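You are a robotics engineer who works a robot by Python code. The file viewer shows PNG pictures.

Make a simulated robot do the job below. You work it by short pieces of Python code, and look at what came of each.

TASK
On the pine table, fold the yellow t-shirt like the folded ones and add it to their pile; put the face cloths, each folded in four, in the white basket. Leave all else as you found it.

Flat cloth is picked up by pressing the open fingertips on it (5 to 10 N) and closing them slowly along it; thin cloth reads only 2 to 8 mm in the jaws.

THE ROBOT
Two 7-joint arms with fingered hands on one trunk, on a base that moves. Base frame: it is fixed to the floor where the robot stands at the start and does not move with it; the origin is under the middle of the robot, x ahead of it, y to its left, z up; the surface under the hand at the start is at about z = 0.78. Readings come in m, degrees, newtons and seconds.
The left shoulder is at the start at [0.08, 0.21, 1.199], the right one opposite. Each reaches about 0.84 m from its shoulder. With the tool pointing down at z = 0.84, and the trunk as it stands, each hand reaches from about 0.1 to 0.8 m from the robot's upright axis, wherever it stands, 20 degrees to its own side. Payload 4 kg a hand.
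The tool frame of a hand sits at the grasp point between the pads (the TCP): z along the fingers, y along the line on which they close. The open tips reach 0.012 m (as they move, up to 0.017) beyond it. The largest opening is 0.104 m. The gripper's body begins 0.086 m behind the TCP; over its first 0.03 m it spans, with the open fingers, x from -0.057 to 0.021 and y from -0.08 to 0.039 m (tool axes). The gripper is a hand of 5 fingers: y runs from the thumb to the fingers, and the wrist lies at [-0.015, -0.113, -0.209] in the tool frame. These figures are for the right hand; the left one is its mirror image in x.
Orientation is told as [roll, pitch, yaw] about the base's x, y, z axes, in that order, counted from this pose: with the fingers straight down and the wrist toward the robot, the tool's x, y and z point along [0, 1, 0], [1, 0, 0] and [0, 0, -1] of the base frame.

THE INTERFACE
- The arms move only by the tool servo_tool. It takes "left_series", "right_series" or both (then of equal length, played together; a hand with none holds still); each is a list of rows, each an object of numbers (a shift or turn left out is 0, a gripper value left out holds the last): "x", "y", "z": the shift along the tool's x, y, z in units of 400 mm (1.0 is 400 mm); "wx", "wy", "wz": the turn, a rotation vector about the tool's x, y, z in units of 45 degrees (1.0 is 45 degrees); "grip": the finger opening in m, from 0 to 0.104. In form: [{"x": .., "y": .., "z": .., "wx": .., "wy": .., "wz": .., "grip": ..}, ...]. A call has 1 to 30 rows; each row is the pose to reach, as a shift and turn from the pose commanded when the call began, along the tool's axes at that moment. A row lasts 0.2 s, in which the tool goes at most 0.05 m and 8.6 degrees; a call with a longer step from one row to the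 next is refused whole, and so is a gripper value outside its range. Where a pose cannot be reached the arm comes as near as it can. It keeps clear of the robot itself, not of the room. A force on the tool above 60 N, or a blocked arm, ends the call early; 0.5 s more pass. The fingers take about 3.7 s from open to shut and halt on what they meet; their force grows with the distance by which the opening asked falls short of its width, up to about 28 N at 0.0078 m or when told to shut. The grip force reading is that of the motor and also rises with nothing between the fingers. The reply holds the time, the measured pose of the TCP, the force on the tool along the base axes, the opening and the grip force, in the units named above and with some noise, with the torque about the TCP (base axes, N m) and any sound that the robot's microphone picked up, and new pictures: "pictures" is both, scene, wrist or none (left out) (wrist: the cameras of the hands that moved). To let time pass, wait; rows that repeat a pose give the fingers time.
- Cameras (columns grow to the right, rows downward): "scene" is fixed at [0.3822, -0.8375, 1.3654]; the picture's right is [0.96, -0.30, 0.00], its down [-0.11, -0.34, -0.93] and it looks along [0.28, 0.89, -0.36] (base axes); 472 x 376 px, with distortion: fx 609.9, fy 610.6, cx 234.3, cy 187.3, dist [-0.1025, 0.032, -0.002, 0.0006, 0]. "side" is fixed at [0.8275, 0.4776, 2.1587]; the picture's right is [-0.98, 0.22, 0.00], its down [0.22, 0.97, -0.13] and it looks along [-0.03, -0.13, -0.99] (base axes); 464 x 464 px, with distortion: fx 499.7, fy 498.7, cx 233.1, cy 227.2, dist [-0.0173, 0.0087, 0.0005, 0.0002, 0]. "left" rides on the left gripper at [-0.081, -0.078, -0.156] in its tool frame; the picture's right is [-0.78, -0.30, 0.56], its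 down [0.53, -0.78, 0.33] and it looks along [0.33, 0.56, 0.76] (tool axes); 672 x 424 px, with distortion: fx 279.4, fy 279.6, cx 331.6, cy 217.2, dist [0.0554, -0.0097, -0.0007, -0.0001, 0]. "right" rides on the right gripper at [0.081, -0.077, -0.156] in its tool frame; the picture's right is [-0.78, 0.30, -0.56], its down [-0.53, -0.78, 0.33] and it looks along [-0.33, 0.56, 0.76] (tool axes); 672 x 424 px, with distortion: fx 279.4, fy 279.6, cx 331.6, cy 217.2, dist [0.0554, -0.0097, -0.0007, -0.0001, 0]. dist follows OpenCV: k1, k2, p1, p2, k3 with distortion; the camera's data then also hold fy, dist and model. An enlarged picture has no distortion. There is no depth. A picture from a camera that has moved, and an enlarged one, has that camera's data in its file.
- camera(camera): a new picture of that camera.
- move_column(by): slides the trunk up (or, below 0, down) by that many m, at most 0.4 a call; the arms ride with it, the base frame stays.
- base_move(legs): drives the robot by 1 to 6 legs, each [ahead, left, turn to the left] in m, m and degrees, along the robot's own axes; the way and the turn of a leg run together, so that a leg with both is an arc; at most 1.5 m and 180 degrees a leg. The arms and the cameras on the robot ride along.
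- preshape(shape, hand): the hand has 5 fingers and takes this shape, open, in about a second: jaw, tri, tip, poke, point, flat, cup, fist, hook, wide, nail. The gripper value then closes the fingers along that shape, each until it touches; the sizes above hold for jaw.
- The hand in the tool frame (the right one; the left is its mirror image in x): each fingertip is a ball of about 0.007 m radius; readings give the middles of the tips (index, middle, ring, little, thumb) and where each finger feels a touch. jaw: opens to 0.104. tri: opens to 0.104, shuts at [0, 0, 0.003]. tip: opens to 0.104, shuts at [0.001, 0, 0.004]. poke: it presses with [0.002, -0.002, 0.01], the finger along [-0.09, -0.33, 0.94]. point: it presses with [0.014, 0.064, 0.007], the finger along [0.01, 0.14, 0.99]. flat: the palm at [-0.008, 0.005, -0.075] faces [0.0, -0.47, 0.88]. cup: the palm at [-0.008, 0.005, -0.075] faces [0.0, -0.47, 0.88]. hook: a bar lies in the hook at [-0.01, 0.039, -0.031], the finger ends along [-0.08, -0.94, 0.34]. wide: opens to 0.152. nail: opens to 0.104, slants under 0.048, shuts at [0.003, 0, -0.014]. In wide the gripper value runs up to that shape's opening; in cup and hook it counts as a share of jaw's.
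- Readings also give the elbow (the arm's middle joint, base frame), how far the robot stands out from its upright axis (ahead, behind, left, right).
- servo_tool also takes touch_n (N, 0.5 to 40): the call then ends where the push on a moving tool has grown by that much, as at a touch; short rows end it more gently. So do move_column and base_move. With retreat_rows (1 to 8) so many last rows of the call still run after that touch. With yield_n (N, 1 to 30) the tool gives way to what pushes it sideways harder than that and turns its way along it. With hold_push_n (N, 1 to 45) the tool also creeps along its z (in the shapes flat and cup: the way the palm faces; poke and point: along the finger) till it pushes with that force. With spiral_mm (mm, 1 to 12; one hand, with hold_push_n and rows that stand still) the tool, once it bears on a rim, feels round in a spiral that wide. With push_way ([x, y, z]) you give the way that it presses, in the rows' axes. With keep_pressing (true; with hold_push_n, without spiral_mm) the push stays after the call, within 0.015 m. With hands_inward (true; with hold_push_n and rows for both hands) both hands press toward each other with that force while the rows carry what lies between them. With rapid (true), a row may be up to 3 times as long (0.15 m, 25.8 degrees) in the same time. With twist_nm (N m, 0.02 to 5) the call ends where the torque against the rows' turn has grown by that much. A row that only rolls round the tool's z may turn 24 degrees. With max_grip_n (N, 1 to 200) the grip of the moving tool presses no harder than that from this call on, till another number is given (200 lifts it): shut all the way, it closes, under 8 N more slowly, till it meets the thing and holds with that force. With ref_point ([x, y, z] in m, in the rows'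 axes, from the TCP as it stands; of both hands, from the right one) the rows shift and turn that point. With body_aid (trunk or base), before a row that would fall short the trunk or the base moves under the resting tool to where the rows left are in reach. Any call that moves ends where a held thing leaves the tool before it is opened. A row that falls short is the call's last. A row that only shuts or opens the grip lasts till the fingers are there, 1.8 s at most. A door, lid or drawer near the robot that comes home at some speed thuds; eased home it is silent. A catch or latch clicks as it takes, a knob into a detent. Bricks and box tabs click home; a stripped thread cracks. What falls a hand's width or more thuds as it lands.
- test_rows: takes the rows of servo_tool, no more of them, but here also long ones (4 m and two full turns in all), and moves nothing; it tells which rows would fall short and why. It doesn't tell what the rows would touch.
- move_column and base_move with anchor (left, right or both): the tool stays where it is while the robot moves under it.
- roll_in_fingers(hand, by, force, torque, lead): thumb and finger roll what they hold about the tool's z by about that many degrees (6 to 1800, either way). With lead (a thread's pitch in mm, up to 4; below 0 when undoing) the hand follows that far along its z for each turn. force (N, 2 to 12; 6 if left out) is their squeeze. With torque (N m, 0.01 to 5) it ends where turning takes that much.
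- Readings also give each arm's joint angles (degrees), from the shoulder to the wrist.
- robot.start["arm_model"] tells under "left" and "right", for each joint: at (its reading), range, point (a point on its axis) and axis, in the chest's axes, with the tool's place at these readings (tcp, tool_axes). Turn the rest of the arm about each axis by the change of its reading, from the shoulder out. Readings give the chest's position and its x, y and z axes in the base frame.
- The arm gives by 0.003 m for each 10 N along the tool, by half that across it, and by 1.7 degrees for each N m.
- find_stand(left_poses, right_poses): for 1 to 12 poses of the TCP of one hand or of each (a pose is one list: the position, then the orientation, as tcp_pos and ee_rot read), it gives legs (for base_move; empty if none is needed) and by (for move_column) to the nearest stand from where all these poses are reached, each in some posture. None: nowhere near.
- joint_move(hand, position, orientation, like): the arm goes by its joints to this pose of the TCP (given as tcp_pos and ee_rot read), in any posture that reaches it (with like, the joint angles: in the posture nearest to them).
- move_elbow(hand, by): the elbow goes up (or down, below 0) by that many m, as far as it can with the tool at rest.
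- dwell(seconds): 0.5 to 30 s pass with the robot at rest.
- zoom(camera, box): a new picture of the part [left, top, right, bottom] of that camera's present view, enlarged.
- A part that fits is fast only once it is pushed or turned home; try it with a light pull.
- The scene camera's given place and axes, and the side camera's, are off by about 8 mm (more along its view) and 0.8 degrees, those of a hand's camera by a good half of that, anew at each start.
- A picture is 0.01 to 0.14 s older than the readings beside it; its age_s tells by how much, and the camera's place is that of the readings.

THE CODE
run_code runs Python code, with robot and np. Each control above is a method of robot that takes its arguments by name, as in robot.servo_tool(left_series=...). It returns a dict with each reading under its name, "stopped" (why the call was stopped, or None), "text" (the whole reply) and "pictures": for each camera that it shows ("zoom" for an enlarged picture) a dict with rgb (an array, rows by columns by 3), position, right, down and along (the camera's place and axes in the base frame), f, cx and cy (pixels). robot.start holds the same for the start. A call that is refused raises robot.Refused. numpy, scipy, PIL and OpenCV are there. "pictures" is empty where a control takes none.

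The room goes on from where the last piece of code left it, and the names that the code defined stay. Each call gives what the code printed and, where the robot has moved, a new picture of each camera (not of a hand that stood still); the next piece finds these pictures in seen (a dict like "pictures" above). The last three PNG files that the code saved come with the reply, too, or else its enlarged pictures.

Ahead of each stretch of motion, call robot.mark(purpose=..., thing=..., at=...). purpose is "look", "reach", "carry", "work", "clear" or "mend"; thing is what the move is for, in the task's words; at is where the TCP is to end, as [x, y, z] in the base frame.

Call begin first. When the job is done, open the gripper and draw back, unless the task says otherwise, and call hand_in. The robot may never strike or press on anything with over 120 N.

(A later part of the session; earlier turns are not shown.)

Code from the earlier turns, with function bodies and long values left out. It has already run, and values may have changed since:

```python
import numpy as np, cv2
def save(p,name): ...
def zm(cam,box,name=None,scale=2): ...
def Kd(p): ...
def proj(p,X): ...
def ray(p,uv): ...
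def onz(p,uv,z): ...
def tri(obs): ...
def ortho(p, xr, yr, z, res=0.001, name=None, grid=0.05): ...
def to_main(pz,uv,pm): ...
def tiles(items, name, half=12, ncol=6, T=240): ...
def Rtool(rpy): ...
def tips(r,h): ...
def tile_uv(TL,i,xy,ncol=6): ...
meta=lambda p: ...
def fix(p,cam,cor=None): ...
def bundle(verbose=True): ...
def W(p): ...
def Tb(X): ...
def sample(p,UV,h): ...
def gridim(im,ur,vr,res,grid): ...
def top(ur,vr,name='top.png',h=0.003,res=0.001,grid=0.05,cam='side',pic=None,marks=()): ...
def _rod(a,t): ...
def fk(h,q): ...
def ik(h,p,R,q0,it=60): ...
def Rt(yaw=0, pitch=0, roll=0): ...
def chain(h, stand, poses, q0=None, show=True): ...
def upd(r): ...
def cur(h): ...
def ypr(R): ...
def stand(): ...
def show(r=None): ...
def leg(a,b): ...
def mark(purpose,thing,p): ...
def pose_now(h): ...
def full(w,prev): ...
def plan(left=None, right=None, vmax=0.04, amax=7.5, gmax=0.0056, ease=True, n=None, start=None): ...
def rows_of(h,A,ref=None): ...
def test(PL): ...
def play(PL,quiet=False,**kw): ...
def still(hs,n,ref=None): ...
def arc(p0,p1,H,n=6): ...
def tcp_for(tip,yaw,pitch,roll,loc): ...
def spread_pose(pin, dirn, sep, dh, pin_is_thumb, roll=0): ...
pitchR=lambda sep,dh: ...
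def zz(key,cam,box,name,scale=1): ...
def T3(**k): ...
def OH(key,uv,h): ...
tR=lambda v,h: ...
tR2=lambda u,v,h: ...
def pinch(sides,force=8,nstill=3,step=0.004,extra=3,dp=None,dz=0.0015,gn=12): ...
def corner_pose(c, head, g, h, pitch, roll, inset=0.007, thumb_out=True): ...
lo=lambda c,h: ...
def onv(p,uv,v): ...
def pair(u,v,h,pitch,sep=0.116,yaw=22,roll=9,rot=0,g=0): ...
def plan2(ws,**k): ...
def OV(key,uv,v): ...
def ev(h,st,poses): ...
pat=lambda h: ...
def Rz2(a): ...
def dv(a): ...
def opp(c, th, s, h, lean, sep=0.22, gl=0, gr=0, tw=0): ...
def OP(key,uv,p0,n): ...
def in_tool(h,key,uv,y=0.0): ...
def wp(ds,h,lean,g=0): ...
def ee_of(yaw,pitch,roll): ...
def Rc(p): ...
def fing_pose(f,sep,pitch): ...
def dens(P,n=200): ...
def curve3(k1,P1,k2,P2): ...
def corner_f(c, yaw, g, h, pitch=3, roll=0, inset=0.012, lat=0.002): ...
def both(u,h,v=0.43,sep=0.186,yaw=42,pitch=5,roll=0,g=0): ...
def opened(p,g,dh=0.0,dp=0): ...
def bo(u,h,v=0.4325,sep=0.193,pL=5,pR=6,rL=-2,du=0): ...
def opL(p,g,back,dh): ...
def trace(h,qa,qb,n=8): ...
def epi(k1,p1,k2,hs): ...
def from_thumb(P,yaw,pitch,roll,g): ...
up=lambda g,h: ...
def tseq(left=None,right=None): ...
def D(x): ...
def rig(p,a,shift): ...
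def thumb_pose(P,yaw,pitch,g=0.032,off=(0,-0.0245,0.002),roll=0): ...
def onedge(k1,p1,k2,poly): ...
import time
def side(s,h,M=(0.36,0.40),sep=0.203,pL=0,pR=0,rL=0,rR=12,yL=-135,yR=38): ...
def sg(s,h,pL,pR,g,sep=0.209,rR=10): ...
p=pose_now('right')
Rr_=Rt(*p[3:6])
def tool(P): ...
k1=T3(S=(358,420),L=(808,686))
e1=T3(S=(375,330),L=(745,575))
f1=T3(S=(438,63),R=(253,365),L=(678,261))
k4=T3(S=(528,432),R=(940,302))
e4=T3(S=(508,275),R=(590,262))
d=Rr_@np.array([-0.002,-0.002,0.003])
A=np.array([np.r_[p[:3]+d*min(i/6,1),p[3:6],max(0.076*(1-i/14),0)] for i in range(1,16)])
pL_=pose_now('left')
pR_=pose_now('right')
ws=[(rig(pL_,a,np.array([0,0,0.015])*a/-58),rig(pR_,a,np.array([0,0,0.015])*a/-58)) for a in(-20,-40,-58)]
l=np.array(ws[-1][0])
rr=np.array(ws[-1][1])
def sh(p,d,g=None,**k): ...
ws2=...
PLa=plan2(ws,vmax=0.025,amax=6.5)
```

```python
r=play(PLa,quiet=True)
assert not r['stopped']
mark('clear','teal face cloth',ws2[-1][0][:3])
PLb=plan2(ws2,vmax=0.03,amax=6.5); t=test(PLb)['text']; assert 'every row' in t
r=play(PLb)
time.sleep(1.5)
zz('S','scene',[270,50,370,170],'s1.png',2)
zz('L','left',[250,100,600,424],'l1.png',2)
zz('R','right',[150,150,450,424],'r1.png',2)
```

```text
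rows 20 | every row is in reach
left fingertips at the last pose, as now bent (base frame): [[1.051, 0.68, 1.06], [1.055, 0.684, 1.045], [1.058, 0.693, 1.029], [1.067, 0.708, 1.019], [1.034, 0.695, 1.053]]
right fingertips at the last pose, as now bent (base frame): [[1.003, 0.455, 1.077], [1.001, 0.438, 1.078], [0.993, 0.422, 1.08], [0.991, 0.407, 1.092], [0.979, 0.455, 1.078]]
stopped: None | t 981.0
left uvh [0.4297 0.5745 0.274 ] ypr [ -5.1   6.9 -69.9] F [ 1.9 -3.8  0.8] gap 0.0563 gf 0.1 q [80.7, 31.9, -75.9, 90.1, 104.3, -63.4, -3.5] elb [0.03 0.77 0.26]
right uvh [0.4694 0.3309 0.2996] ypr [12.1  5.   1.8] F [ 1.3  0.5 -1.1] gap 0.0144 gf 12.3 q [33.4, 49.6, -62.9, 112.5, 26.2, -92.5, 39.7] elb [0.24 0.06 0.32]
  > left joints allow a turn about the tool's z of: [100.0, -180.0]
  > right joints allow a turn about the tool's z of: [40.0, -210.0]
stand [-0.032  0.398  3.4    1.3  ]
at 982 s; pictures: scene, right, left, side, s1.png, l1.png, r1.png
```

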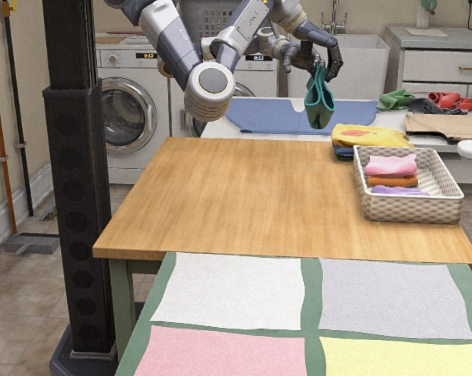

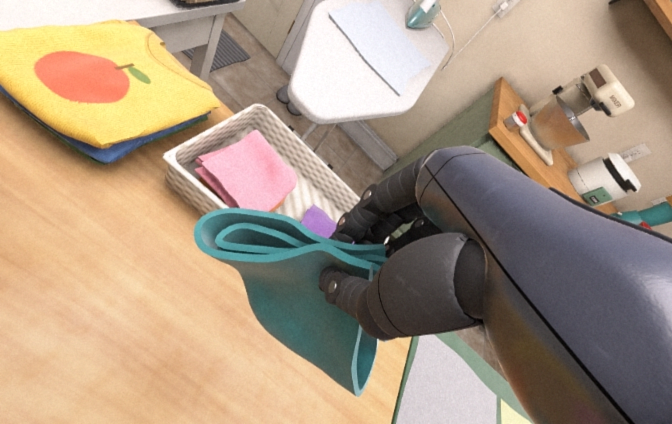

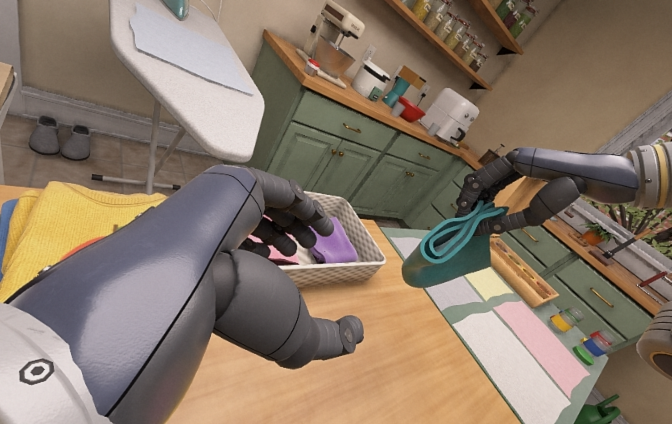

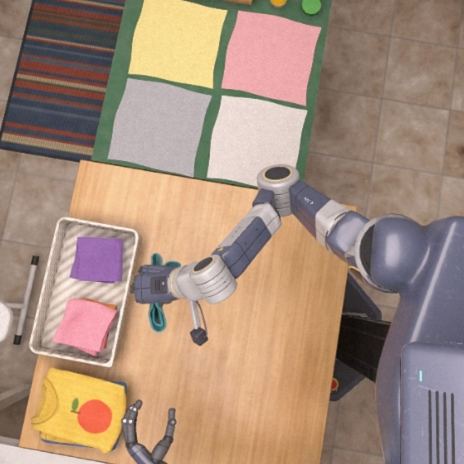

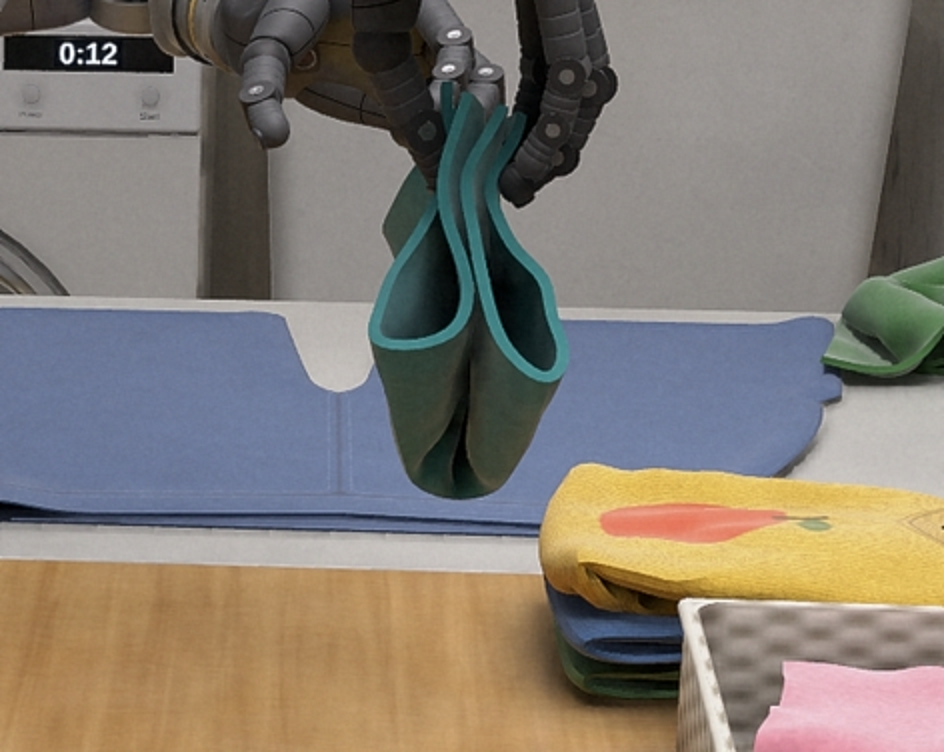

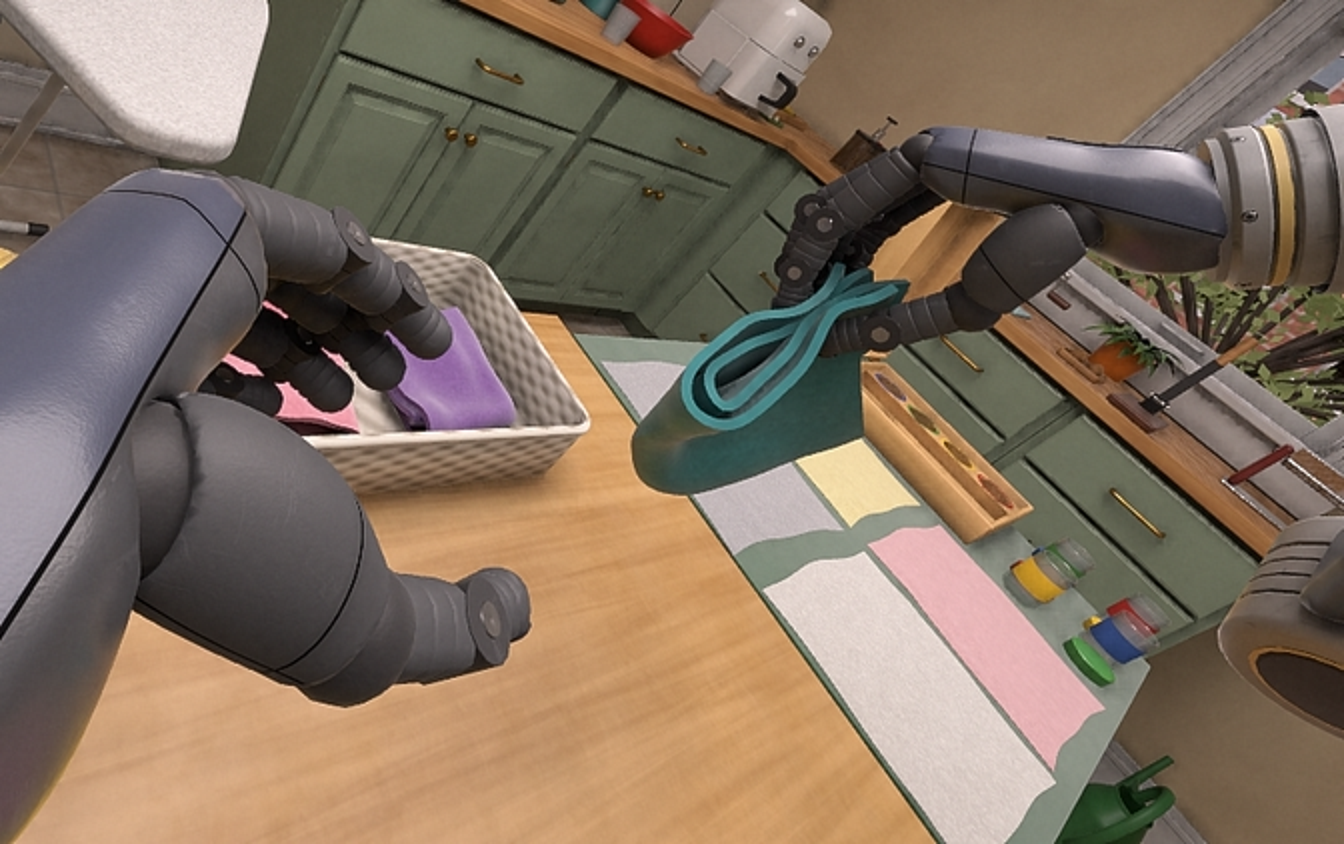

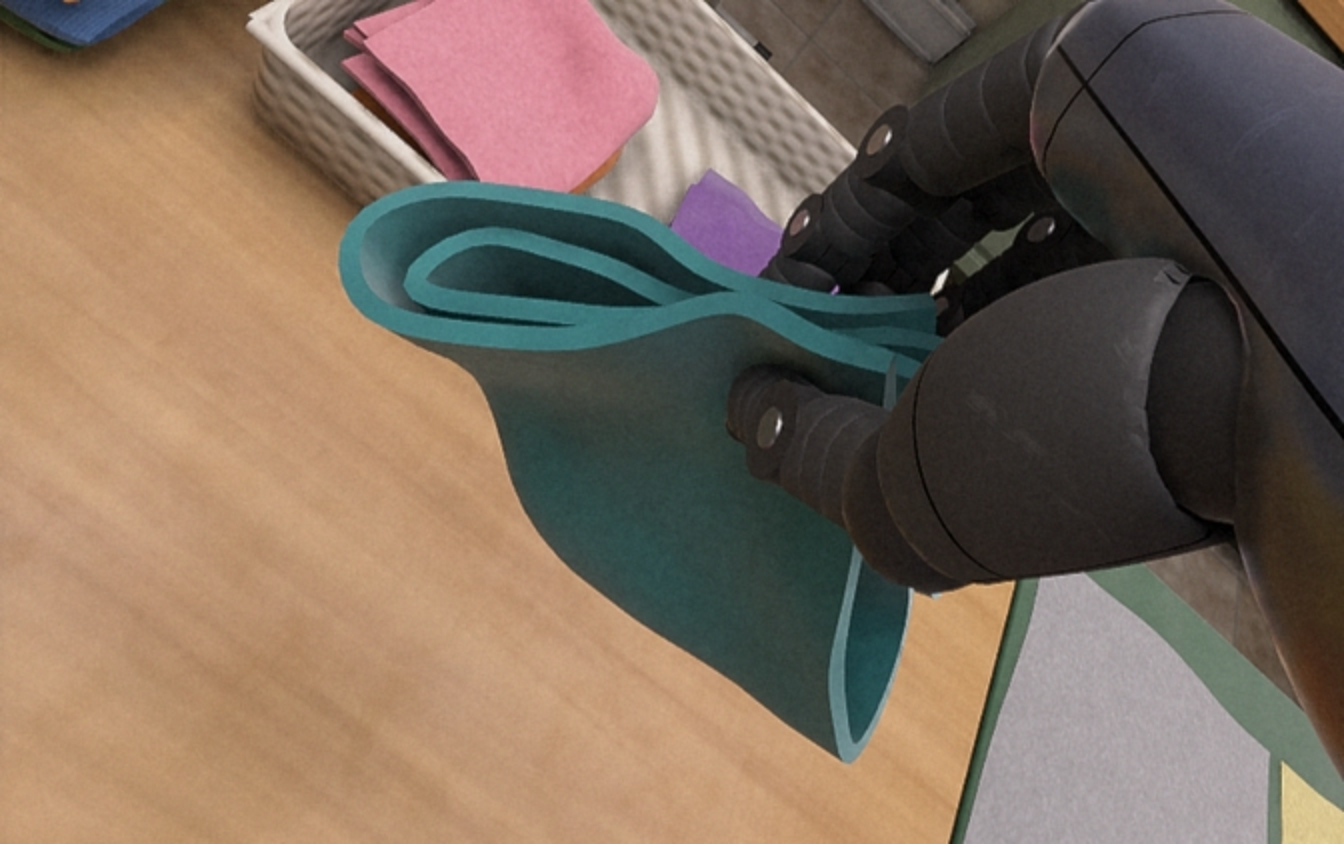

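```python
p=pose_now('right'); Rr_=Rt(*p[3:6])
tip=T3(S=(458,495),L=(648,484)); print('tip',tool(tip), tip-p[:3])
sl=T3(R=(340,262),L=(700,424)); print('left side',tool(sl))
sr=T3(S=(380,345),R=(848,762),L=(862,436)); print('right side',tool(sr))
cc=T3(S=(447,82),R=(893,355)); print('corner',tool(cc))
top((0.56,0.82),(0.16,0.56),'t.png',res=0.0004,grid=0.02,h=0.03)
zz('S2','scene',[350,125,465,215],'s2.png',2)
```

```text
[0.4701 0.3349 0.1734] [np.float64(0.0022), np.float64(0.0022)]
tip [-0.0003 -0.0095  0.1259] [ 0.00066544  0.00391064 -0.12620903]
[0.4474 0.4103 0.256 ] [np.float64(0.0002), np.float64(0.0002)]
left side [ 0.0808 -0.0087  0.0456]
[0.4351 0.2544 0.2526] [np.float64(0.0019), np.float64(0.0014), np.float64(0.001)]
right side [-0.0689 -0.0534  0.0403]
[0.4598 0.33   0.3348] [np.float64(0.0006), np.float64(0.0006)]
corner [ 0.0022 -0.0064 -0.0359]
at 982 s; pictures: t.png, s2.png
```

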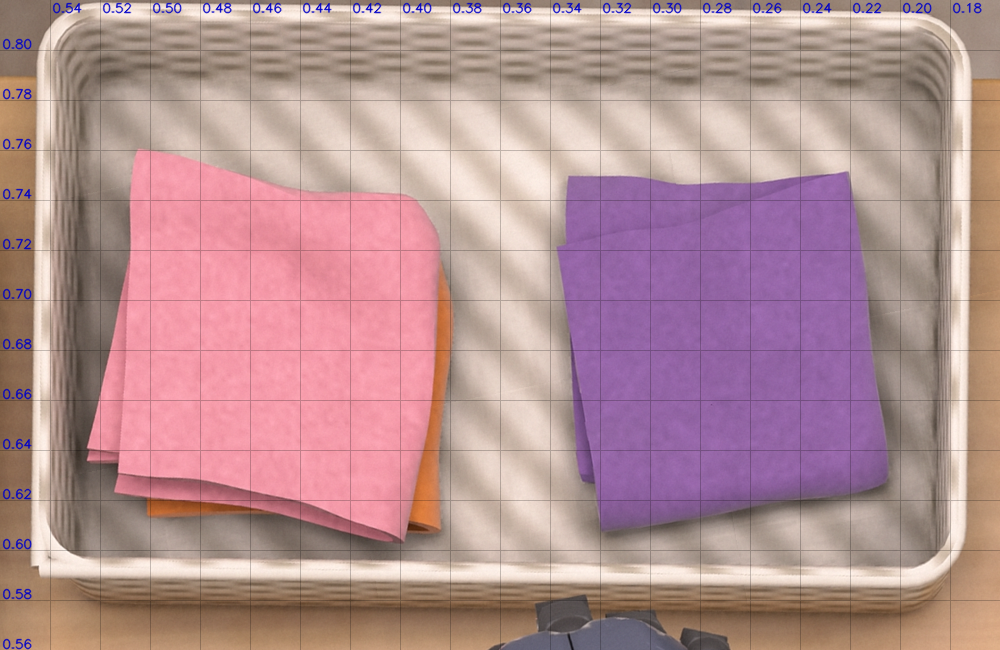

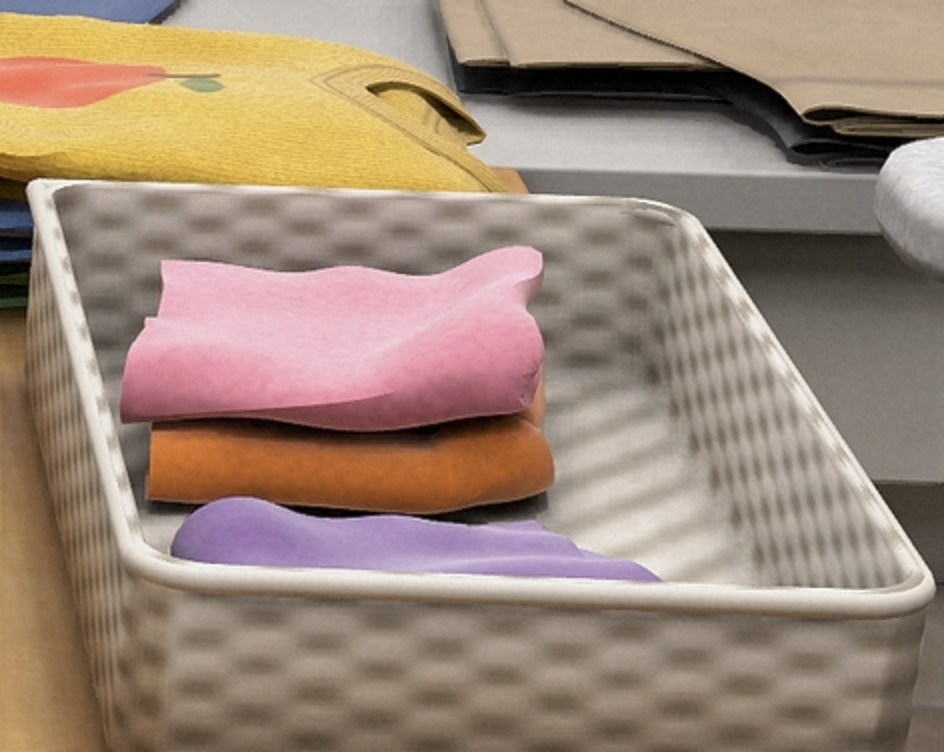

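```python
mark('carry','teal face cloth',(0.642,0.253,0.075))
PL=plan(right=[(0.58,0.315,0.265,27,25,1,0),(0.68,0.305,0.215,38,43,0,0),(0.710,0.306,0.178,40,47,0,0)],vmax=0.028,amax=6)
t=test(PL)['text']; assert 'every row' in t
r=play(PL)
time.sleep(1.5)
zz('S','scene',[350,100,465,215],'s1.png',2)
zz('L','left',[240,140,420,300],'l1.png',2)
zz('R','right',[150,150,450,424],'r1.png',2)
```

```text
rows 12 | every row is in reach
right fingertips at the last pose, as now bent (base frame): [[1.211, 0.347, 0.966], [1.215, 0.331, 0.967], [1.216, 0.313, 0.966], [1.213, 0.296, 0.975], [1.195, 0.339, 0.951]]
stopped: None | t 985.2
left uvh [0.4298 0.5743 0.274 ] ypr [ -5.    6.9 -70. ] F [ 2.2 -1.5  1.8] gap 0.0563 gf 0.0 q [80.8, 31.8, -76.0, 90.2, 104.3, -63.5, -3.6] elb [0.03 0.76 0.26]
right uvh [0.7109 0.3066 0.1776] ypr [40.1 46.7 -0.1] F [-1.3  1.8  0.3] gap 0.0109 gf 12.5 q [19.9, 45.2, -35.3, 34.7, 124.0, -37.0, -105.9] elb [0.25 0.12 0.3 ]
  > right joints allow a turn about the tool's z of: [60.0, -30.0]
stand [-0.032  0.398  3.4    1.3  ]
at 986 s; pictures: scene, right, side, s1.png, l1.png, r1.png
```

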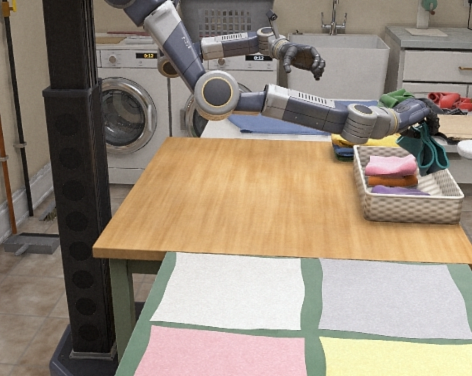

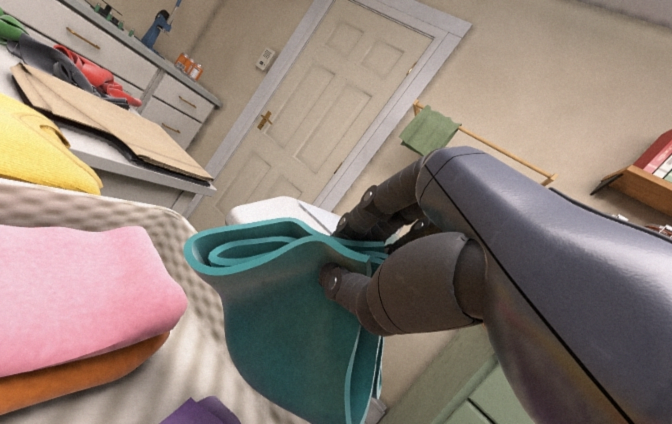

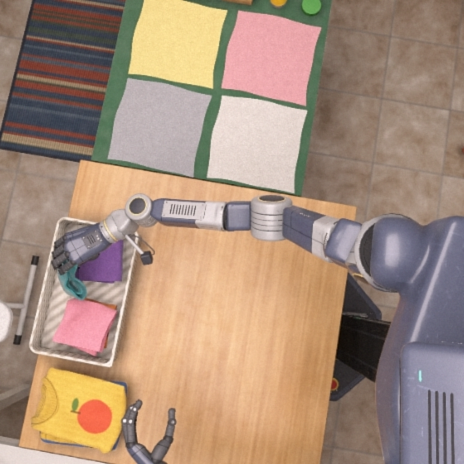

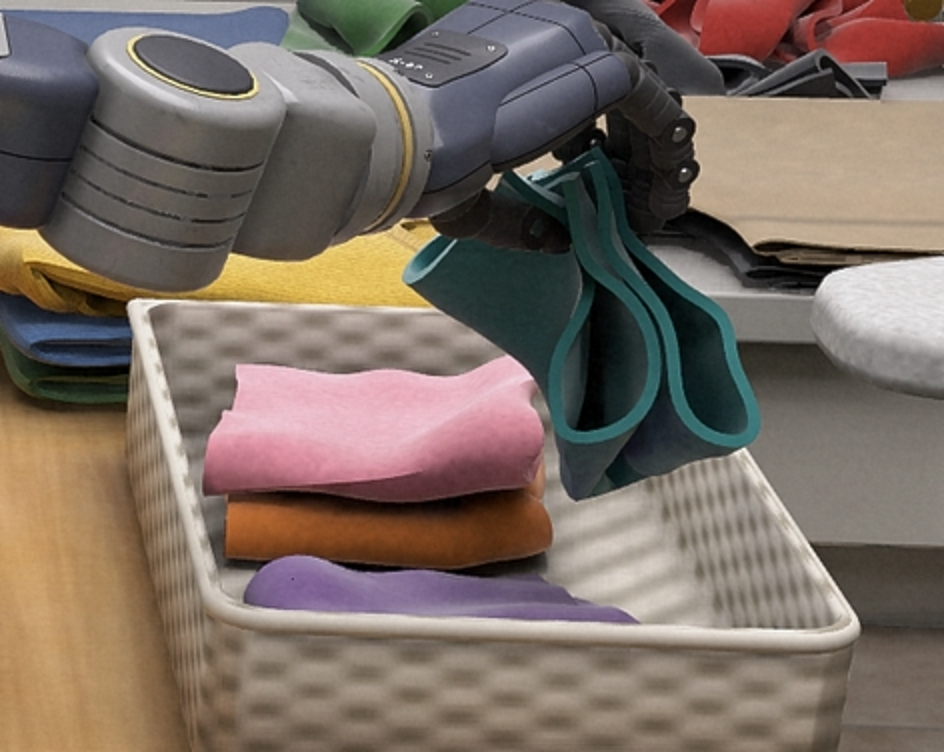

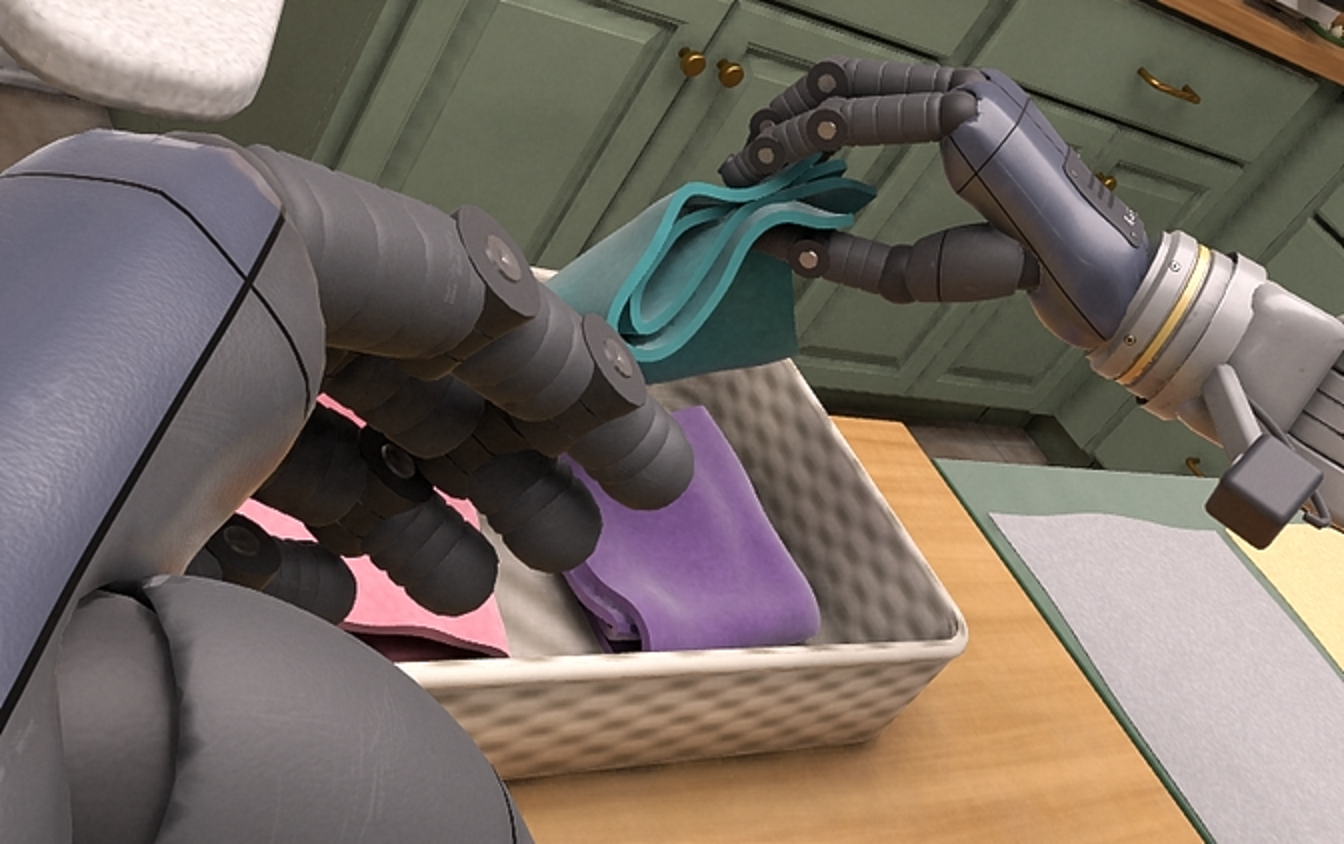

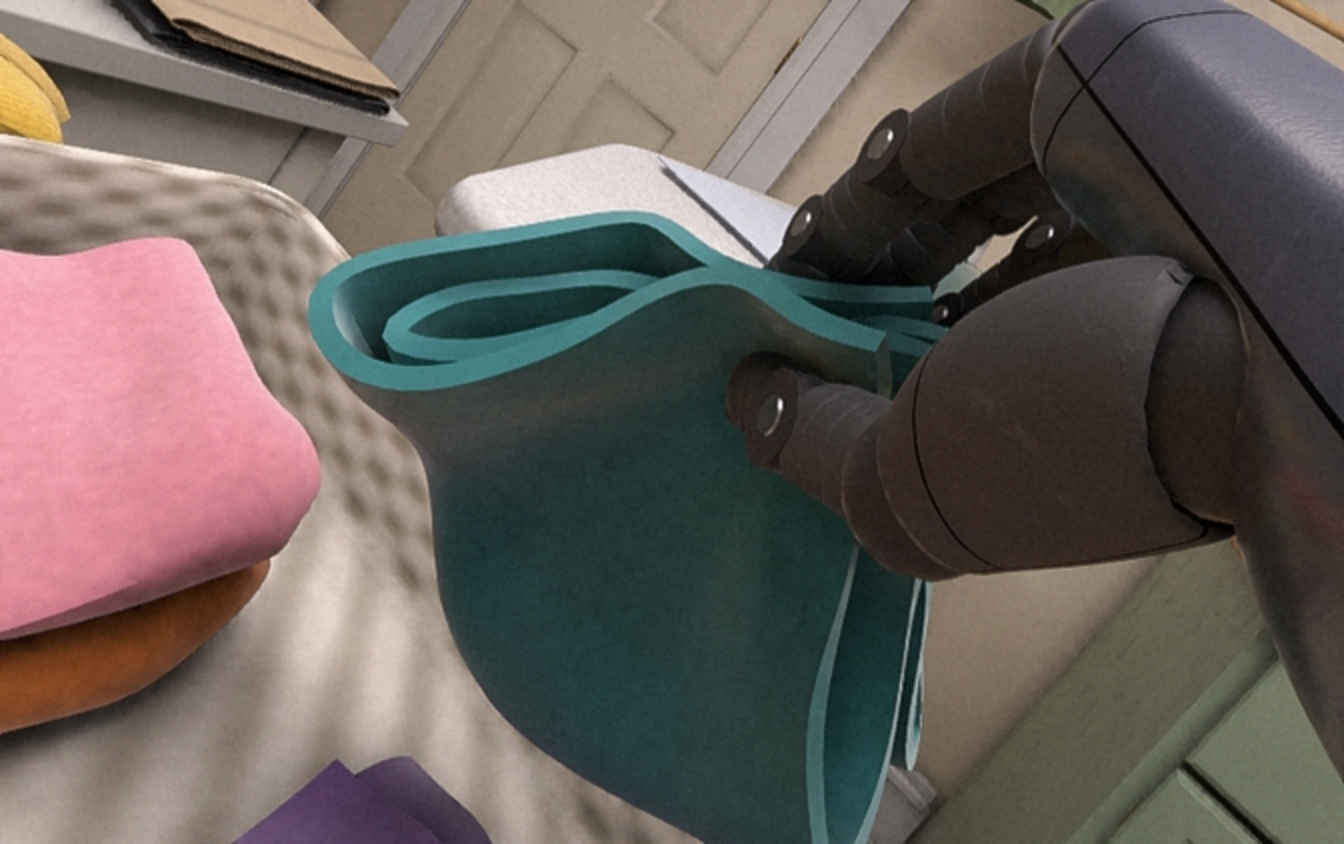

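```python
print(OV('S',(575,498),0.33), T3(S=(575,498),R=(540,745)), T3(S=(408,275),R=(312,315),L=(640,358)), T3(S=(585,440),L=(795,357)))
```

```text
[0.7245 0.3022 0.0725] [np.float64(0.0009), np.float64(0.0009)]
[0.6652 0.3695 0.1378] [np.float64(0.003), np.float64(0.0026), np.float64(0.0022)]
[0.7097 0.2418 0.1147] [np.float64(0.0033), np.float64(0.0033)]
[0.7314593  0.33       0.06304908] [0.72448773 0.30215689 0.07250579] [0.66521606 0.36950735 0.1377588 ] [0.70973629 0.24175088 0.1146666 ]
at 986 s; pictures: none, as the robot has not moved
```

```python
PL=plan(right=[(0.717,0.314,0.141,40,48,0,0),(0.698,0.299,0.121,40,46,0,0),(0.672,0.277,0.10,40,42,0,0),(0.651,0.259,0.083,40,37,0,0)],vmax=0.014,amax=5)
t=test(PL)['text']; assert 'every row' in t
r=play(PL)
zz('S','scene',[340,125,465,215],'s1.png',2)
zz('R','right',[150,150,450,424],'r1.png',2)
top((0.56,0.82),(0.16,0.56),'t.png',res=0.0005,grid=0.02,h=0.05)
```

```text
rows 13 | every row is in reach
right fingertips at the last pose, as now bent (base frame): [[1.14, 0.327, 0.869], [1.144, 0.309, 0.869], [1.142, 0.292, 0.869], [1.14, 0.276, 0.879], [1.122, 0.319, 0.859]]
stopped: None | t 988.9
left uvh [0.43   0.5741 0.274 ] ypr [ -5.    6.9 -70. ] F [ 1.6 -1.3  1.9] gap 0.0563 gf 0.0 q [80.7, 31.8, -75.9, 90.1, 104.3, -63.4, -3.7] elb [0.03 0.76 0.26]
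right uvh [0.651  0.2585 0.0829] ypr [39.8 37.1  0.1] F [0.9 0.3 1.7] gap 0.0102 gf 11.7 q [29.4, 37.6, -41.5, 37.0, 116.4, -38.9, -104.1] elb [0.21 0.1  0.27]
  > right joints allow a turn about the tool's z of: [30.0, -30.0]
stand [-0.032  0.398  3.4    1.3  ]
at 989 s; pictures: scene, right, side, s1.png, r1.png, t.png
```

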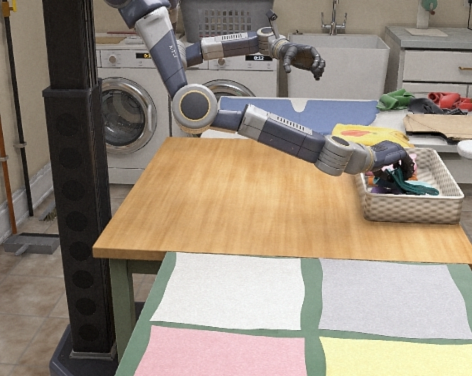

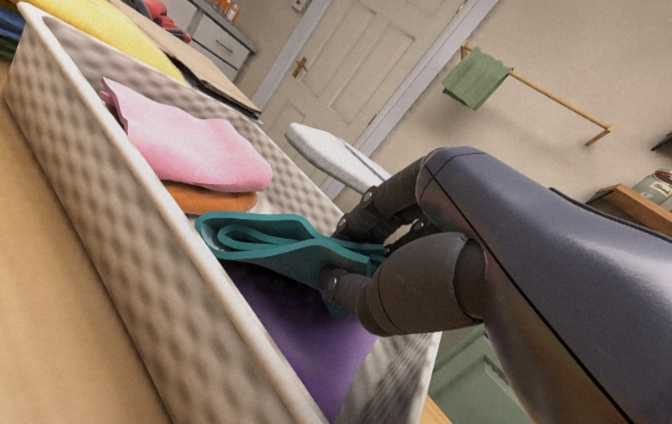

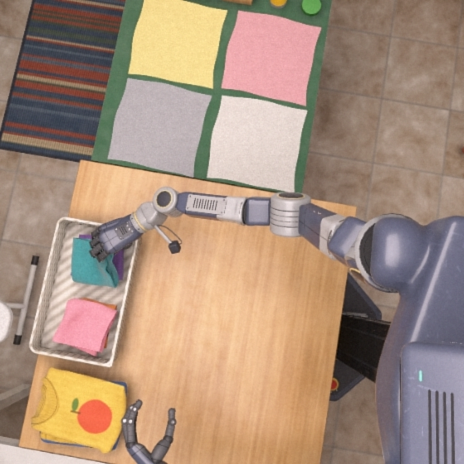

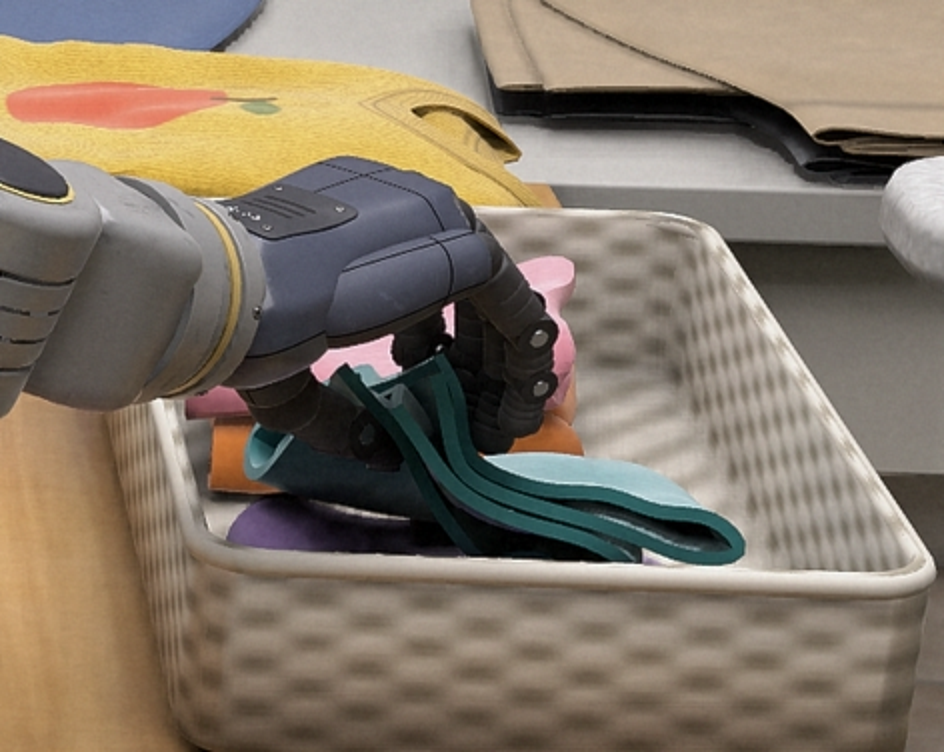

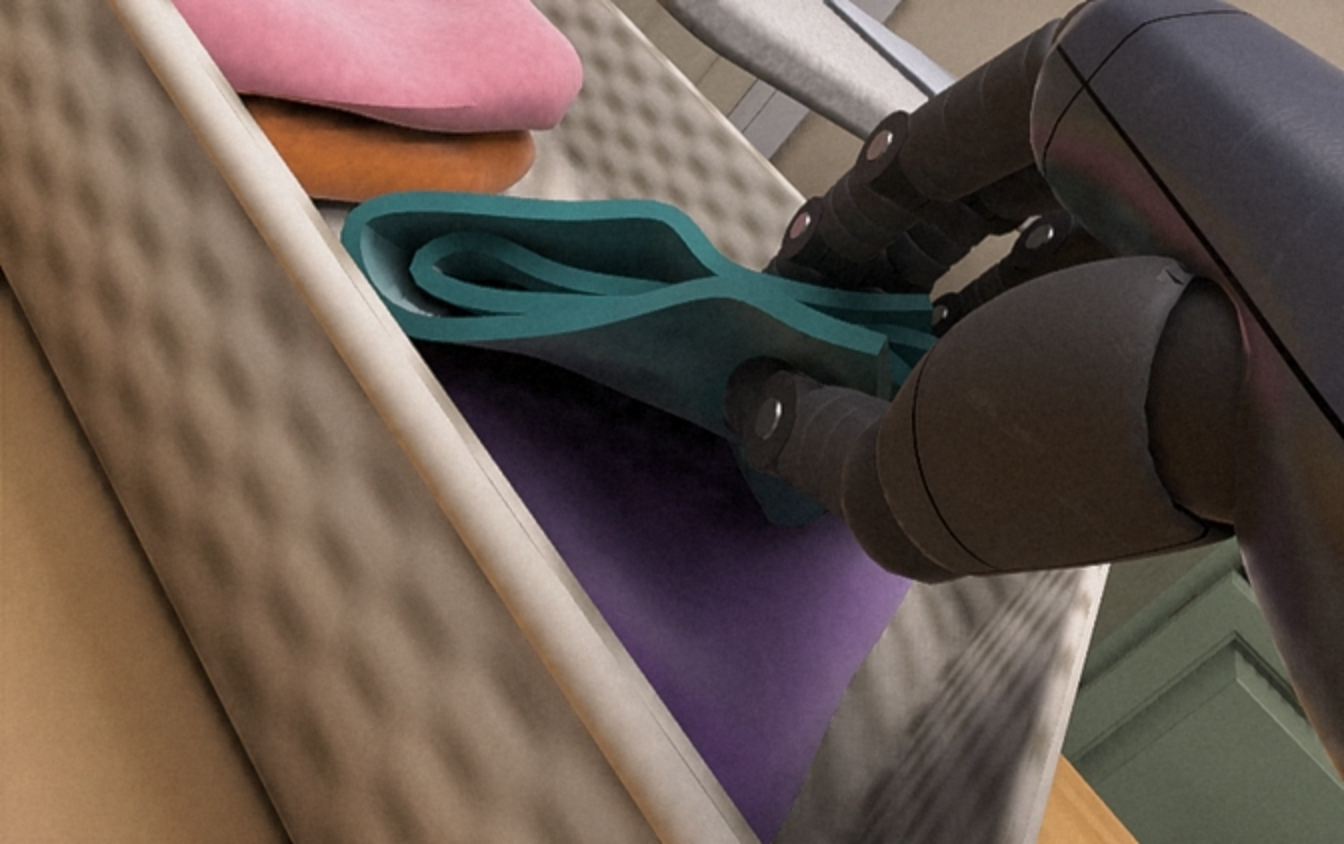

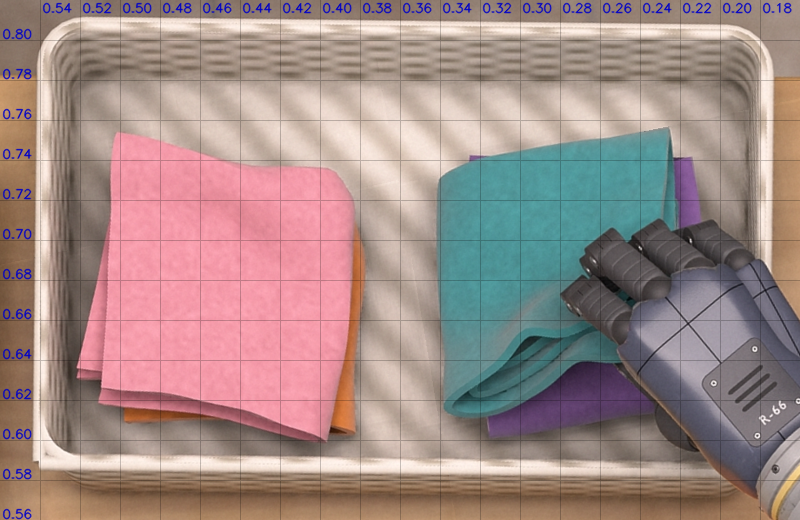

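```python
mark('clear','teal face cloth',(0.596,0.21,0.125))
PL=plan(right=[(0.643,0.251,0.073,40,36,0,0),(0.637,0.246,0.078,40,32,0,0.022),(0.623,0.234,0.094,40,26,0,0.042),(0.596,0.21,0.125,40,20,0,0.046)],vmax=0.014,amax=5)
t=test(PL)['text']; assert 'every row' in t
r=play(PL)
time.sleep(1)
zz('S','scene',[340,125,465,215],'s1.png',2)
zz('R','right',[130,150,450,424],'r1.png',2)
top((0.56,0.82),(0.16,0.56),'t.png',res=0.0004,grid=0.02,h=0.05)
```

```text
rows 15 | every row is in reach
right fingertips at the last pose, as now bent (base frame): [[1.071, 0.302, 0.906], [1.075, 0.286, 0.906], [1.074, 0.268, 0.908], [1.075, 0.254, 0.92], [1.051, 0.294, 0.901]]
stopped: None | t 992.9
left uvh [0.4298 0.5739 0.2741] ypr [ -5.    6.9 -70. ] F [ 1.6 -1.3  1.8] gap 0.0563 gf 0.0 q [80.7, 31.8, -75.9, 90.0, 104.3, -63.4, -3.7] elb [0.03 0.76 0.26]
right uvh [0.5964 0.2104 0.1254] ypr [40.3 20.  -0.1] F [1.4 1.8 1.5] gap 0.0454 gf 0.1 q [52.3, 42.0, -67.1, 64.9, 81.0, -41.5, -54.0] elb [0.17 0.03 0.29]
  > right joints allow a turn about the tool's z of: [200.0, -80.0]
stand [-0.032  0.398  3.4    1.3  ]
at 993 s; pictures: scene, right, side, s1.png, r1.png, t.png
```

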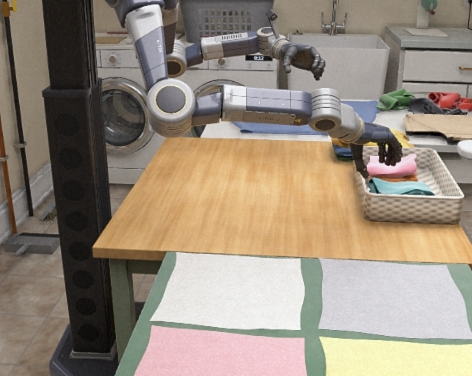

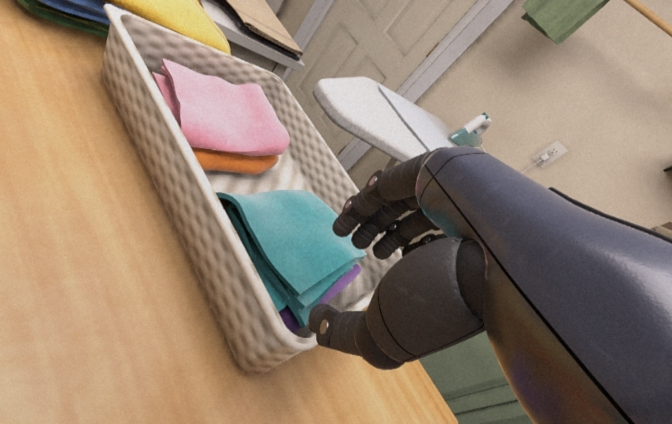

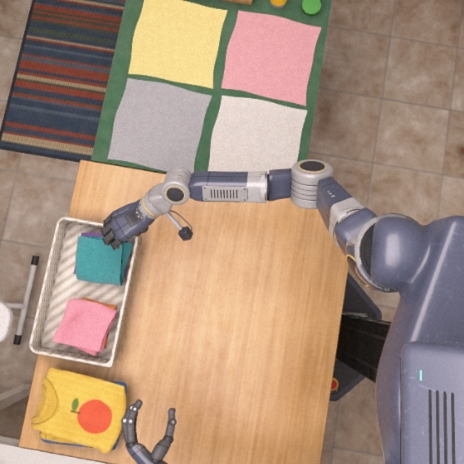

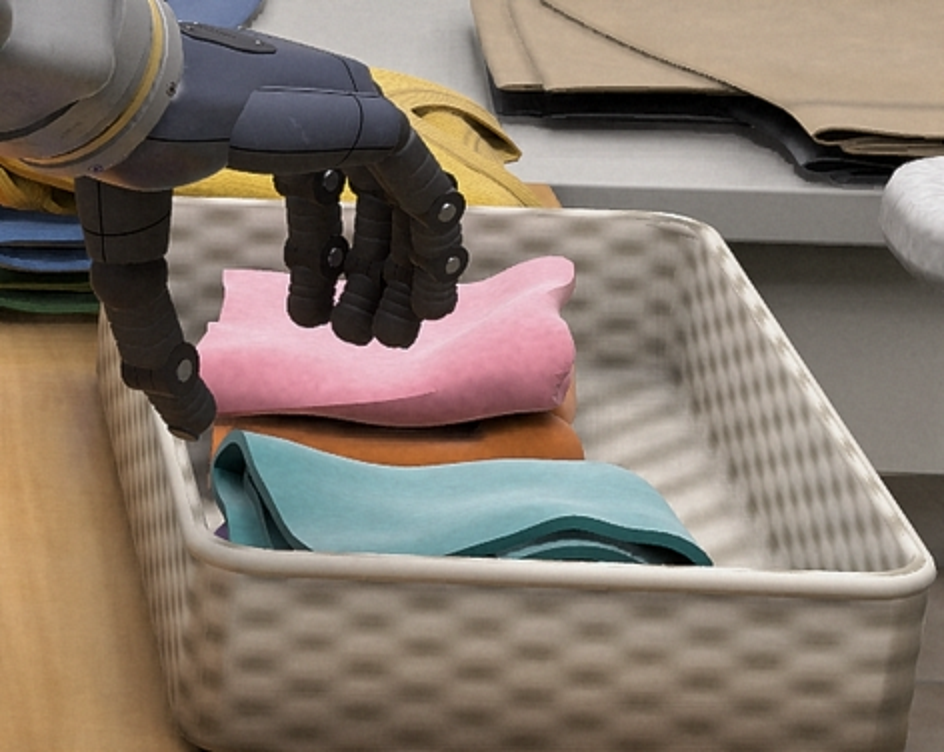

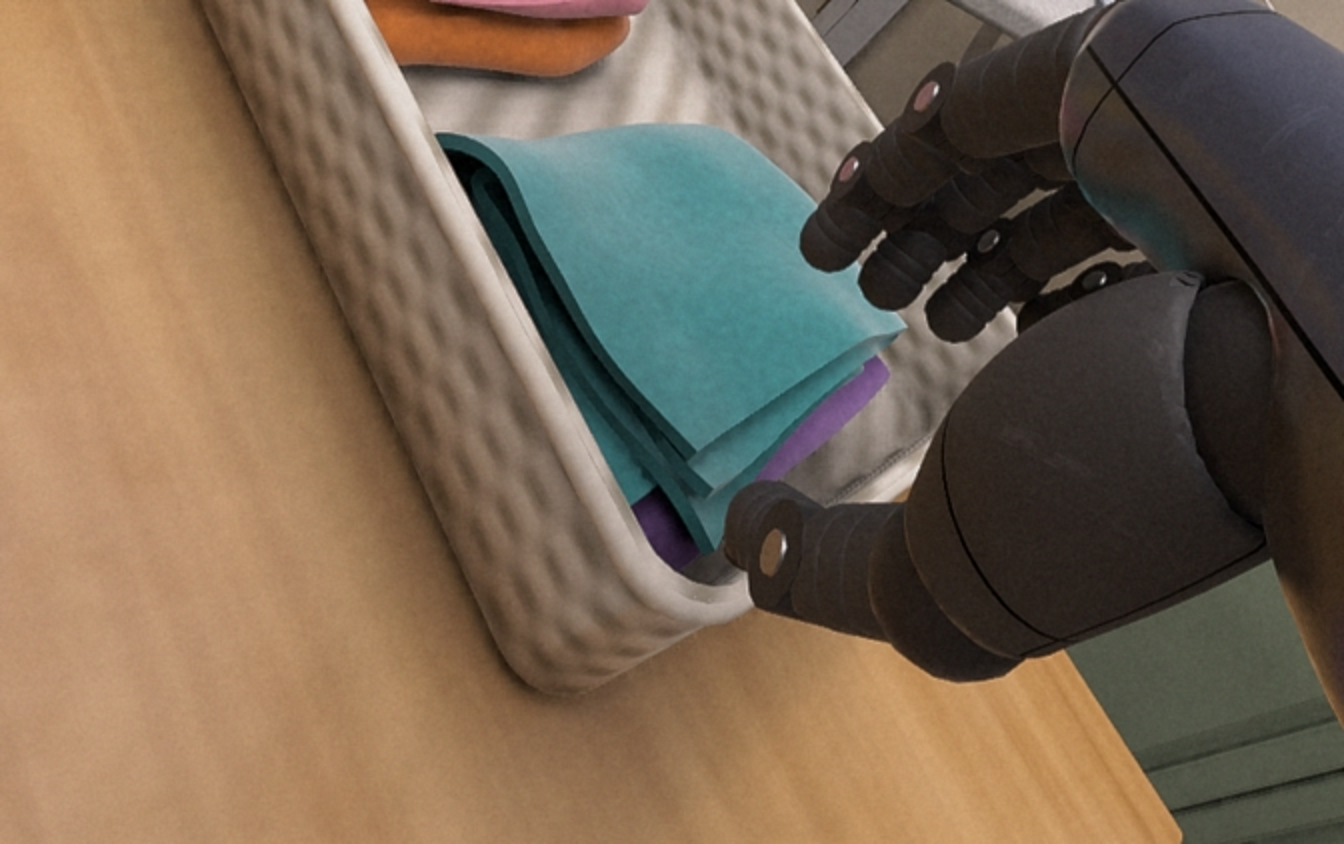

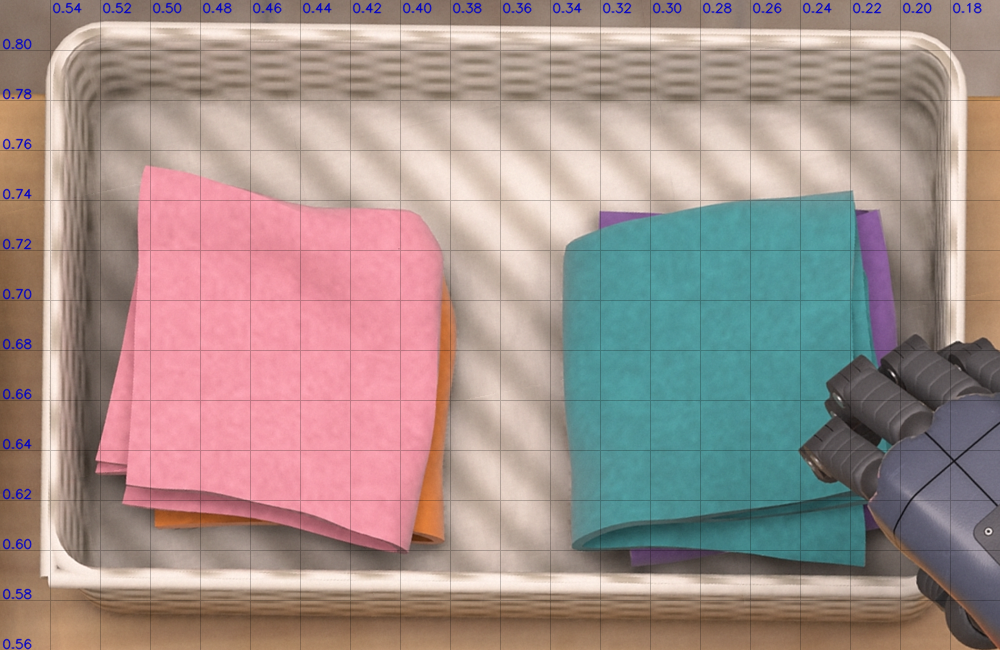

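```python
mark('clear','teal face cloth',(0.42,0.20,0.22))
PL=plan(right=[(0.54,0.195,0.18,37,13,0,0.058),(0.42,0.20,0.22,30,5,0,0.07)],vmax=0.035)
t=test(PL)['text']; assert 'every row' in t
r=play(PL)
time.sleep(2)
zz('S','scene',[340,125,465,215],'s1.png',2)
top((0.56,0.82),(0.16,0.56),'t.png',res=0.0004,grid=0.02,h=0.045)
top((0.48,0.82),(0.53,0.81),'t2.png',res=0.0004,grid=0.02,h=0.06)
```

```text
rows 8 | every row is in reach
right fingertips at the last pose, as now bent (base frame): [[0.919, 0.359, 0.998], [0.922, 0.342, 0.998], [0.924, 0.326, 1.001], [0.926, 0.311, 1.014], [0.86, 0.345, 0.994]]
stopped: None | t 995.1
left uvh [0.43   0.5738 0.274 ] ypr [ -5.    6.9 -70. ] F [ 1.6 -1.8  0.8] gap 0.0563 gf 0.0 q [80.5, 31.9, -75.8, 89.9, 104.4, -63.4, -3.7] elb [0.03 0.76 0.26]
right uvh [0.4203 0.1995 0.2196] ypr [30.3  5.2  0.1] F [ 2.9 -0.1  2. ] gap 0.069 gf 0.0 q [83.8, 39.4, -84.9, 116.3, 48.5, -71.2, -6.9] elb [0.07 0.   0.29]
  > right joints allow a turn about the tool's z of: [80.0, -190.0]
stand [-0.032  0.398  3.4    1.3  ]
at 995 s; pictures: scene, right, side, s1.png, t.png, t2.png
```

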